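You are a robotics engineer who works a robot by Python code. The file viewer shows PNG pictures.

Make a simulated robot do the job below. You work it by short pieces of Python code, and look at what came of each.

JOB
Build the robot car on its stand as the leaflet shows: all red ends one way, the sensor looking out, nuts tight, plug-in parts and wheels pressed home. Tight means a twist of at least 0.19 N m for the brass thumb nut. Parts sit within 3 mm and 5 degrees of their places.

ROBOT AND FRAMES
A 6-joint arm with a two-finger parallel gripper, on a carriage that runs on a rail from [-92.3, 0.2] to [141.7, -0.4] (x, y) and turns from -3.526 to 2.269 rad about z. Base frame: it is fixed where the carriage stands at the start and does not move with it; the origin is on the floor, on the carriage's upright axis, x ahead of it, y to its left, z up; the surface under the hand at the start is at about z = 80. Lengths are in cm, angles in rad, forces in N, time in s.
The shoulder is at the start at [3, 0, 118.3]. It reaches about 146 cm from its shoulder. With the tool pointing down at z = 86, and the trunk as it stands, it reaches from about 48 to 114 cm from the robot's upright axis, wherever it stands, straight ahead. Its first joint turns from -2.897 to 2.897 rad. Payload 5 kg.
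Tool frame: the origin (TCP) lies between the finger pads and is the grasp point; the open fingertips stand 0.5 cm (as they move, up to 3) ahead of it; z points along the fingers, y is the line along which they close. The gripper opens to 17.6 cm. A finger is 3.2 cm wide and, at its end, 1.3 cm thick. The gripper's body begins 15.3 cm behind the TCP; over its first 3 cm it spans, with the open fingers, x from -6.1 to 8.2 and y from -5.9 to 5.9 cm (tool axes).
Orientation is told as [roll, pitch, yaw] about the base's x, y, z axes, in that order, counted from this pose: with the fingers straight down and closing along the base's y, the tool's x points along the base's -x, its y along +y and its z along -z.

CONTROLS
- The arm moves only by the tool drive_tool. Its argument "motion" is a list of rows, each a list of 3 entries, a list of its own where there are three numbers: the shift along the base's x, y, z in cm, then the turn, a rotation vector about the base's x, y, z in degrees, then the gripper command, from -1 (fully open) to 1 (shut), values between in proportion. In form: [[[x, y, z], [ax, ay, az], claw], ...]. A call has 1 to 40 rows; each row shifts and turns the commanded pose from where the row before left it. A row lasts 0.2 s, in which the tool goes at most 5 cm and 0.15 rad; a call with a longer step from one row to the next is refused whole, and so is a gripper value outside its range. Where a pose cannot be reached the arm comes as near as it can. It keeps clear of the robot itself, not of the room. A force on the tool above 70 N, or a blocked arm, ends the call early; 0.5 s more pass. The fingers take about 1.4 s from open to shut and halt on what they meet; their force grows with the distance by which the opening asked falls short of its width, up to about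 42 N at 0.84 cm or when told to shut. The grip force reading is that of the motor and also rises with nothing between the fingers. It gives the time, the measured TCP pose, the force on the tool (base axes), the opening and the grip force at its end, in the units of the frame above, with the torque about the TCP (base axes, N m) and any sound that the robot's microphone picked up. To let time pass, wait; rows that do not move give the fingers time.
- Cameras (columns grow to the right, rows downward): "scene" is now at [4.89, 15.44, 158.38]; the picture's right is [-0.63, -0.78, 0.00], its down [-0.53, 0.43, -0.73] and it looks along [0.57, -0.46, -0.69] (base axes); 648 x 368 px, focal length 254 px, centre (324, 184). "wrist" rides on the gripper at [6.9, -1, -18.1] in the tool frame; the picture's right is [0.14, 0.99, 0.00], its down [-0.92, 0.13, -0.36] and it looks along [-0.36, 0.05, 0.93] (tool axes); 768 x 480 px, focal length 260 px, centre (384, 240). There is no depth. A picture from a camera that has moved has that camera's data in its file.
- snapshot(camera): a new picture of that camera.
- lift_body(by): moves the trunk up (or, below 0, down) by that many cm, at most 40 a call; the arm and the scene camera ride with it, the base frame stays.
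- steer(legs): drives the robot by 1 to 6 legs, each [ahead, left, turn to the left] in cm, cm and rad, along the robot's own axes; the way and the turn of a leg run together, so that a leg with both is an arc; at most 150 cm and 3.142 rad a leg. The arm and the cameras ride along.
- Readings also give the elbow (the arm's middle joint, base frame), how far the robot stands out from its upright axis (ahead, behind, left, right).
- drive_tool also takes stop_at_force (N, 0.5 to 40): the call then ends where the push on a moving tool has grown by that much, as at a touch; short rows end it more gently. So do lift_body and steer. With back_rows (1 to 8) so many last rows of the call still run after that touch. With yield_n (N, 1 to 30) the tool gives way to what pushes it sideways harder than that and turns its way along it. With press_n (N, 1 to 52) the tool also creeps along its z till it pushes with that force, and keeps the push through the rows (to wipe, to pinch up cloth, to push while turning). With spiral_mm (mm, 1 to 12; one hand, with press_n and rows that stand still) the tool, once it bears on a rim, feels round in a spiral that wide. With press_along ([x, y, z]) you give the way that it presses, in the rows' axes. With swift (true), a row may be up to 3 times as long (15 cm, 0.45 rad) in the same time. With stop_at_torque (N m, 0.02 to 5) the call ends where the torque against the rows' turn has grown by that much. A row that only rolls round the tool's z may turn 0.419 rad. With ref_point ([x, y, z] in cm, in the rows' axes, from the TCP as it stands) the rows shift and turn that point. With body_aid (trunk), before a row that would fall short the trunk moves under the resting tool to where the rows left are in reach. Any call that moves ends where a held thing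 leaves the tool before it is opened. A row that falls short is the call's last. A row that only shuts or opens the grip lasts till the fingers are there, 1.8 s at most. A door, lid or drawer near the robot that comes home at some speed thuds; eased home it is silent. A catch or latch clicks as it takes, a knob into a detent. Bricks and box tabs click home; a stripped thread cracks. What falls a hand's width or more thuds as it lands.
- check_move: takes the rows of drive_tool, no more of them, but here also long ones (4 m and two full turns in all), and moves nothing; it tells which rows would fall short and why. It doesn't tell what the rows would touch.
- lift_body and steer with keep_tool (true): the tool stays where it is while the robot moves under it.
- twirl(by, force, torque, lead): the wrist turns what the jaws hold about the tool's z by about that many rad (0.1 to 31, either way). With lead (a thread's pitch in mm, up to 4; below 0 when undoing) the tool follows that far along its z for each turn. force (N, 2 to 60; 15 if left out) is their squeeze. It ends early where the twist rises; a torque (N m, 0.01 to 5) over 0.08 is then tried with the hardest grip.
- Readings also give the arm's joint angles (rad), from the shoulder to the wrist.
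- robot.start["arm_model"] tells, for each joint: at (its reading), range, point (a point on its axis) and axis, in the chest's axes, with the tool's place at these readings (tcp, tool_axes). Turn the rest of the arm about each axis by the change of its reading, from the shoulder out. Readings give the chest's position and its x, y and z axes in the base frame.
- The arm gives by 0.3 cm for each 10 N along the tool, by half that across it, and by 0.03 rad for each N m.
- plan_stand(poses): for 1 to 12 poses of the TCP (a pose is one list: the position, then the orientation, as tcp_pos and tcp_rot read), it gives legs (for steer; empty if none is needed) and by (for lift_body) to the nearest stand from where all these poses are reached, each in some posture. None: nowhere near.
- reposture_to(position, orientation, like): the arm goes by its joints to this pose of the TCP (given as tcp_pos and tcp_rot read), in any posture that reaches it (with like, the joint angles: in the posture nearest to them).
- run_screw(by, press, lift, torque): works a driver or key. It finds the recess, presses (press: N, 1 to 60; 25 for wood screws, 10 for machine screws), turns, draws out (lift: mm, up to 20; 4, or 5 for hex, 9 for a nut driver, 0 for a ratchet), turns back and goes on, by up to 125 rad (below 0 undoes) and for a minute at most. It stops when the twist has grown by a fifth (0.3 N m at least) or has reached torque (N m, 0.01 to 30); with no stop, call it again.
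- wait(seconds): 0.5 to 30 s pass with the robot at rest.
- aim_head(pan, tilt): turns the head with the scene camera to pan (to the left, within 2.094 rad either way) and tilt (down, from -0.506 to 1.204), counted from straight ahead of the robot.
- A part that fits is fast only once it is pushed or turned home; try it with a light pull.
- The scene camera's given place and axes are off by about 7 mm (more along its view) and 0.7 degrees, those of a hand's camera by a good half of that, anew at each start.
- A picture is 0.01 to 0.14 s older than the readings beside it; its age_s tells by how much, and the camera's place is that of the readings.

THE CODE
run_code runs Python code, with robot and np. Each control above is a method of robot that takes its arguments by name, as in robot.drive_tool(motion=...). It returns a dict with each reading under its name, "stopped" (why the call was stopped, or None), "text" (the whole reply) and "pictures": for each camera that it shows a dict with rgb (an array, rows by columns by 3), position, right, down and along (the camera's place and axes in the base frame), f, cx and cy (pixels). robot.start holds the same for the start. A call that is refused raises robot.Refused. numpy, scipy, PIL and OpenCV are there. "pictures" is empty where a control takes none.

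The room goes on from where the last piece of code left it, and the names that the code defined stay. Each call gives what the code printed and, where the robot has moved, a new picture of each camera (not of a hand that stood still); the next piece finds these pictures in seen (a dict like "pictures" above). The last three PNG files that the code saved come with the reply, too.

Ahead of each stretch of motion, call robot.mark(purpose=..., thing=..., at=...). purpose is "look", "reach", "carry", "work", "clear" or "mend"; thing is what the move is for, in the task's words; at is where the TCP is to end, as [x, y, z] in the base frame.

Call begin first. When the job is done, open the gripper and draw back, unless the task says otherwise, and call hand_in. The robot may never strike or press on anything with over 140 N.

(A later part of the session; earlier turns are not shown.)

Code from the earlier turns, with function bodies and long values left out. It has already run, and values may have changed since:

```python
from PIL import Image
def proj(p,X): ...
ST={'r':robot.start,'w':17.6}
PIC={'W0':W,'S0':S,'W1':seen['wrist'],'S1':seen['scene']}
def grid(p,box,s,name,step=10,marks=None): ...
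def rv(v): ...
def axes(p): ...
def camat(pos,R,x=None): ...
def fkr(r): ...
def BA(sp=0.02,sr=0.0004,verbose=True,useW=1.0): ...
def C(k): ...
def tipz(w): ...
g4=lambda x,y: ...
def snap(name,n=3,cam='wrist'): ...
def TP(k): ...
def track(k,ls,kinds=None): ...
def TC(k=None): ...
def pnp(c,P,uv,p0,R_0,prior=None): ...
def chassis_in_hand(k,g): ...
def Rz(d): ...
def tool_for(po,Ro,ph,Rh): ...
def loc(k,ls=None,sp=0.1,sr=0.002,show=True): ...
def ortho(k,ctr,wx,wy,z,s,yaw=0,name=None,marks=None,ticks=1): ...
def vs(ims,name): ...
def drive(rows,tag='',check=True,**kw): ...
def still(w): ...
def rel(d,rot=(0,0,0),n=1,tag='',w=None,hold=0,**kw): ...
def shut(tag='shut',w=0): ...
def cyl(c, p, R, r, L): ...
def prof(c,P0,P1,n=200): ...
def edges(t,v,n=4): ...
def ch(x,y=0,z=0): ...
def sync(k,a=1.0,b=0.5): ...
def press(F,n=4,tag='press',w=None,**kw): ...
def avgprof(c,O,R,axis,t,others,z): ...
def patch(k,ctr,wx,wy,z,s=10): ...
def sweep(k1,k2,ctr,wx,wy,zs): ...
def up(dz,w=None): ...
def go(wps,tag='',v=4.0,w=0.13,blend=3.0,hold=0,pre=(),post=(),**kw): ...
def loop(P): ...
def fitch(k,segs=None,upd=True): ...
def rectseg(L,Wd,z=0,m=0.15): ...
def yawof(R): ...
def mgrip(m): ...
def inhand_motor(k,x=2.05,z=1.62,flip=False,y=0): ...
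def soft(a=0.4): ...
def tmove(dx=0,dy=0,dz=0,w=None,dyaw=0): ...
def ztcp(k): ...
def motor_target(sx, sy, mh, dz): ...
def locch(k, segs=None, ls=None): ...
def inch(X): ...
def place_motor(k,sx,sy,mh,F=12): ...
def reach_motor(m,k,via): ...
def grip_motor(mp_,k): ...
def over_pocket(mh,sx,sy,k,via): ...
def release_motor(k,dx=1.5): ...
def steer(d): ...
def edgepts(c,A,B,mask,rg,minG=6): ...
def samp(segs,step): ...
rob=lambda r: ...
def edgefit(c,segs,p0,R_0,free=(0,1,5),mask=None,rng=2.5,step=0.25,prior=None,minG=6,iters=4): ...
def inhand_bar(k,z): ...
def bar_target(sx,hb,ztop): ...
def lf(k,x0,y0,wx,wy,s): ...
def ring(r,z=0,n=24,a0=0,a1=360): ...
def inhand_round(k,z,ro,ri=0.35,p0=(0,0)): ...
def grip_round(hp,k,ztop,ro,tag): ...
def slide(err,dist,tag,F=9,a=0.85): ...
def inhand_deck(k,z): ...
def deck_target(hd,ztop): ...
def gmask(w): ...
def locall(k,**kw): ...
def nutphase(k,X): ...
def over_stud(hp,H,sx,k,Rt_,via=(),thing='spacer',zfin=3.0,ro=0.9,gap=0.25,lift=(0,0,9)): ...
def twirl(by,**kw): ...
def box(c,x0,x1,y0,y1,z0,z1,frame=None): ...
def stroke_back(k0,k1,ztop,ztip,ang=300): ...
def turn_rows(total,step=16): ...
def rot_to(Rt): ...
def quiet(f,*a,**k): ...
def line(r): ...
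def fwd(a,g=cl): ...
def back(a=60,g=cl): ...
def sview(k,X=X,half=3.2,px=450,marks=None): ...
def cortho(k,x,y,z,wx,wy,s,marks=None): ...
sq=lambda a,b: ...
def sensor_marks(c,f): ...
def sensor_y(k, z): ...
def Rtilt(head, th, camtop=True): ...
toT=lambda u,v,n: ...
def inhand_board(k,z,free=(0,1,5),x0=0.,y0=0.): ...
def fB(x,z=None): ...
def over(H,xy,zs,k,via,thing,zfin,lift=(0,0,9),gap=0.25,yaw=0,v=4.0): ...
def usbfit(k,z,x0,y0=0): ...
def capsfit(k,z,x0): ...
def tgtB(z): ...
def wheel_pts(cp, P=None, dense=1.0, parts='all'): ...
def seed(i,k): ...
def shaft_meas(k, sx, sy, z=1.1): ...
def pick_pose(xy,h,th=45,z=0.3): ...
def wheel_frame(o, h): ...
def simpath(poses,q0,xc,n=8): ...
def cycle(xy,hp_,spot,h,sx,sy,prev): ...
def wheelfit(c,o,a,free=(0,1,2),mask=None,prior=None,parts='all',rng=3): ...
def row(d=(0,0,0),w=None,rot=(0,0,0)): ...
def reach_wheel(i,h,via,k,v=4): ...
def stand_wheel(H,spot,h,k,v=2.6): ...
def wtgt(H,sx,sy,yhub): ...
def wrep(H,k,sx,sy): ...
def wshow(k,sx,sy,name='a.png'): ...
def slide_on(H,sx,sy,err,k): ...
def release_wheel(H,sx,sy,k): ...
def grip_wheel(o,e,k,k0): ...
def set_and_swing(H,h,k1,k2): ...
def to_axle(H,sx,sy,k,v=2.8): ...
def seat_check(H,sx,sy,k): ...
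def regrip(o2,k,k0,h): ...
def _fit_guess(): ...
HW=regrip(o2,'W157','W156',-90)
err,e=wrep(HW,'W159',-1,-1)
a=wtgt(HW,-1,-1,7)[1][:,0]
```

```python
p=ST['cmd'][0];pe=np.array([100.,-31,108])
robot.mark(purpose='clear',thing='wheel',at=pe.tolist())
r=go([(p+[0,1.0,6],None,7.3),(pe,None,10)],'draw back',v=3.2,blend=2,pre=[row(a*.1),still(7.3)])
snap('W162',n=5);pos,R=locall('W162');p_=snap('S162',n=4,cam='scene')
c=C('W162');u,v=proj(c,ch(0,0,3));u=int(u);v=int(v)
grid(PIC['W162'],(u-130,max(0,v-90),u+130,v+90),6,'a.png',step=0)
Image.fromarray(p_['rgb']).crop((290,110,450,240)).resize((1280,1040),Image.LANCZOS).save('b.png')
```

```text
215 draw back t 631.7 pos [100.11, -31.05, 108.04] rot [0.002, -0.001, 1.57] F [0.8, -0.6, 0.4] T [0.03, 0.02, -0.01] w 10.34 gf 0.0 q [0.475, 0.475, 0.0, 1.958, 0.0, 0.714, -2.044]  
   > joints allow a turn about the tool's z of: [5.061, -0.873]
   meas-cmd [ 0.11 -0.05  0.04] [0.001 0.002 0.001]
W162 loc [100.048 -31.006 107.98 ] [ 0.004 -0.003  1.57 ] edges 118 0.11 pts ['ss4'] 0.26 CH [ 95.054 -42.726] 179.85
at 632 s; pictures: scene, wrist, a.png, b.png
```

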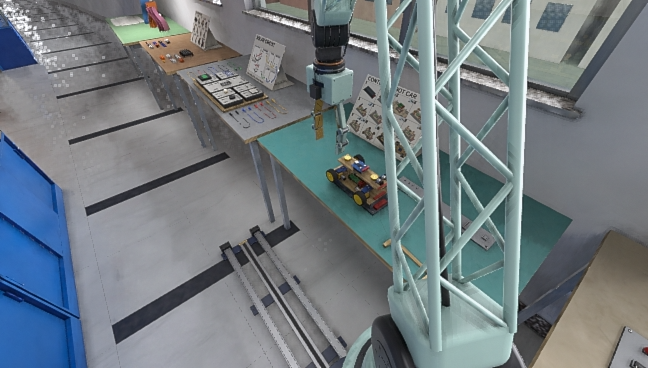

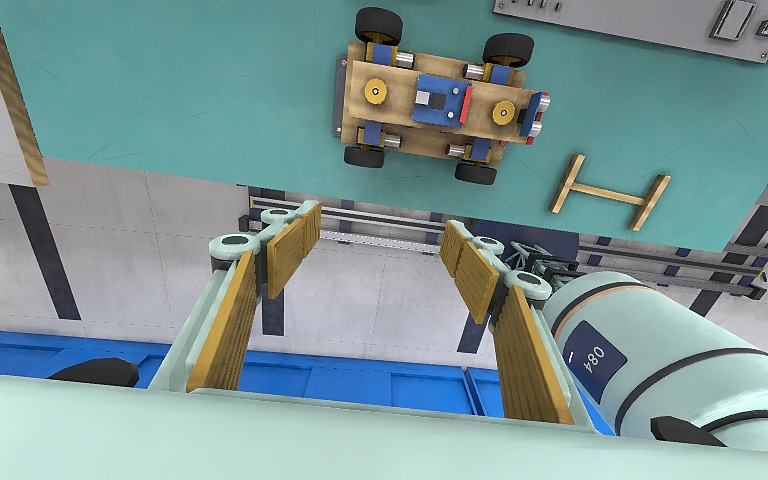

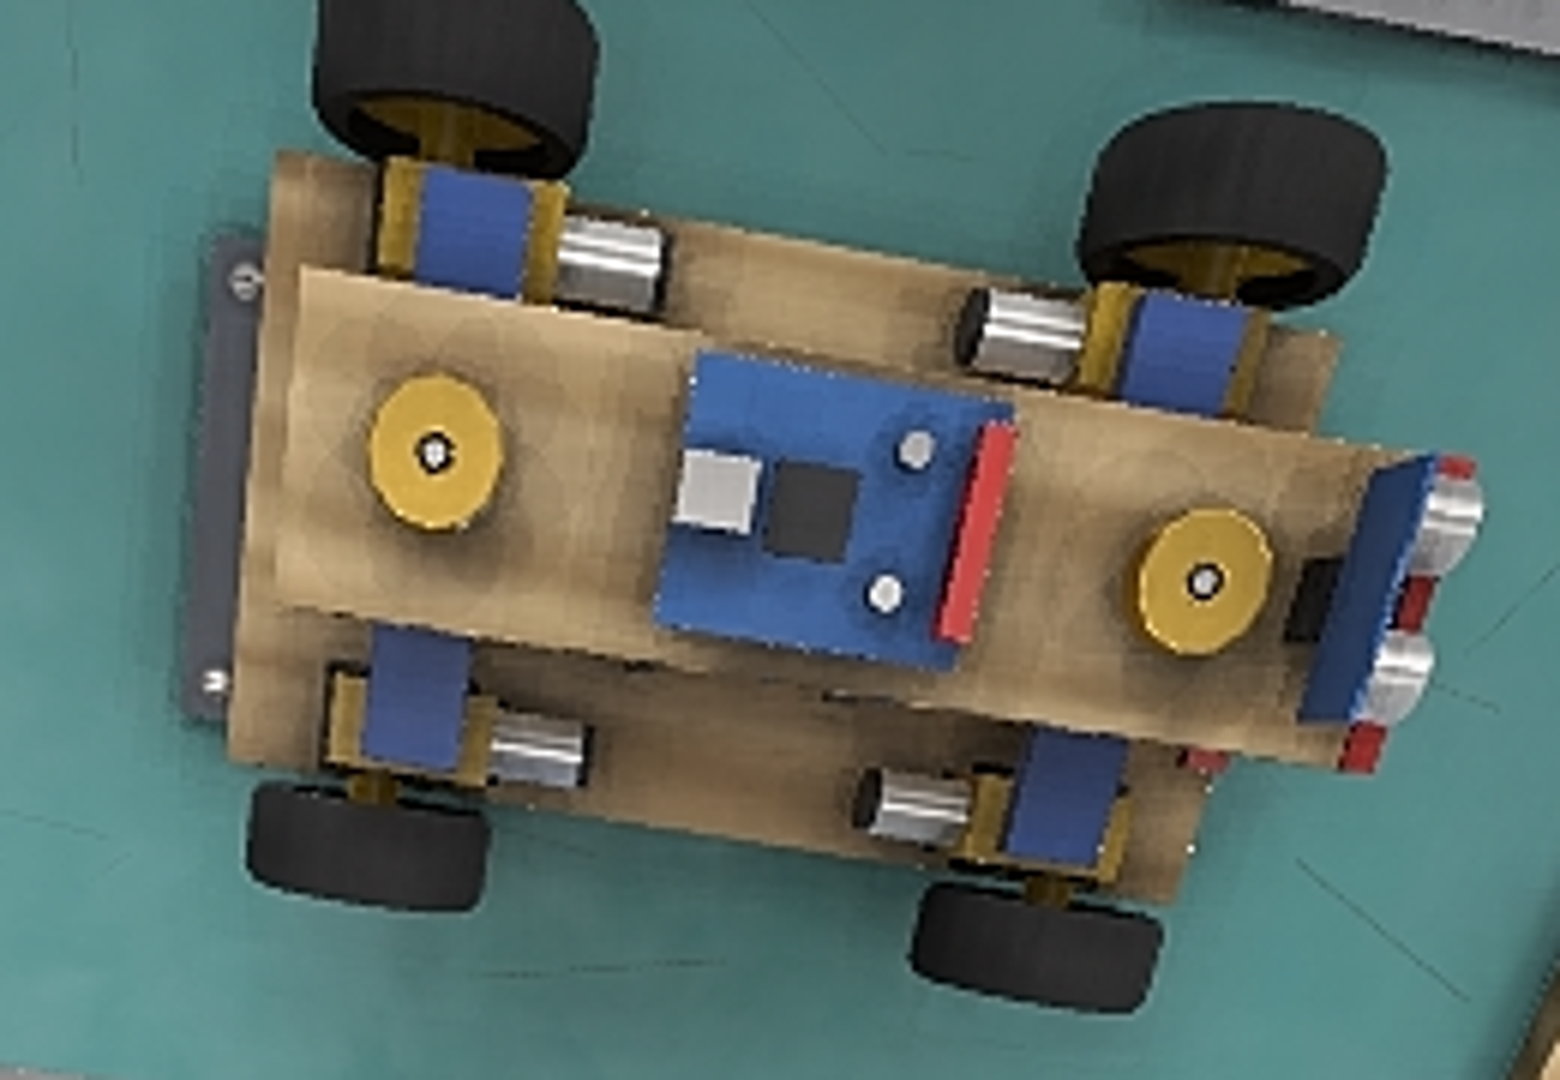

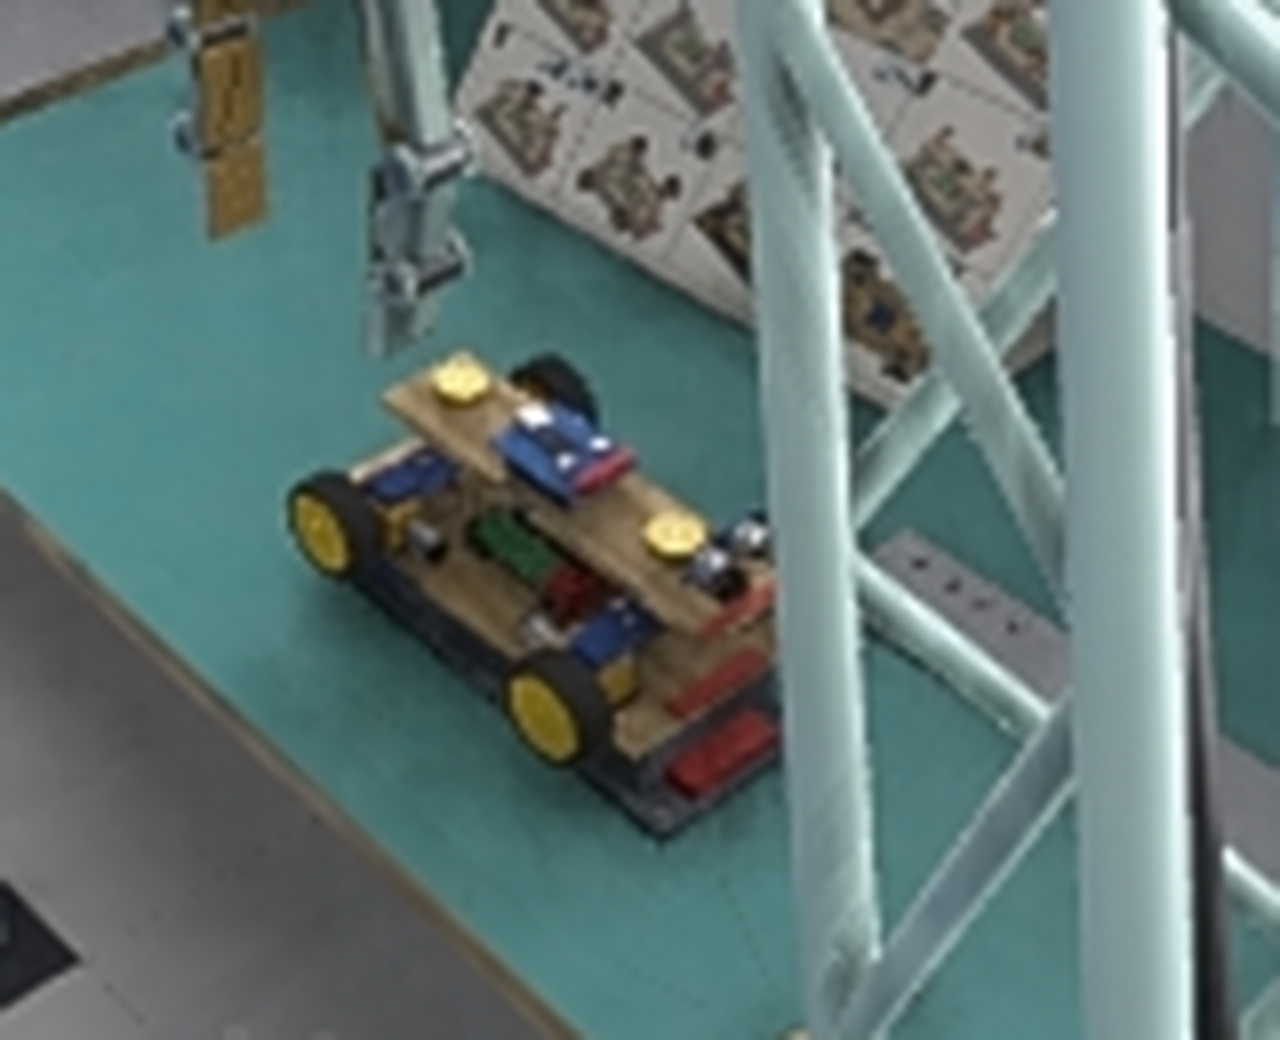

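Request:
hand_in()

```text
Handed in.
```

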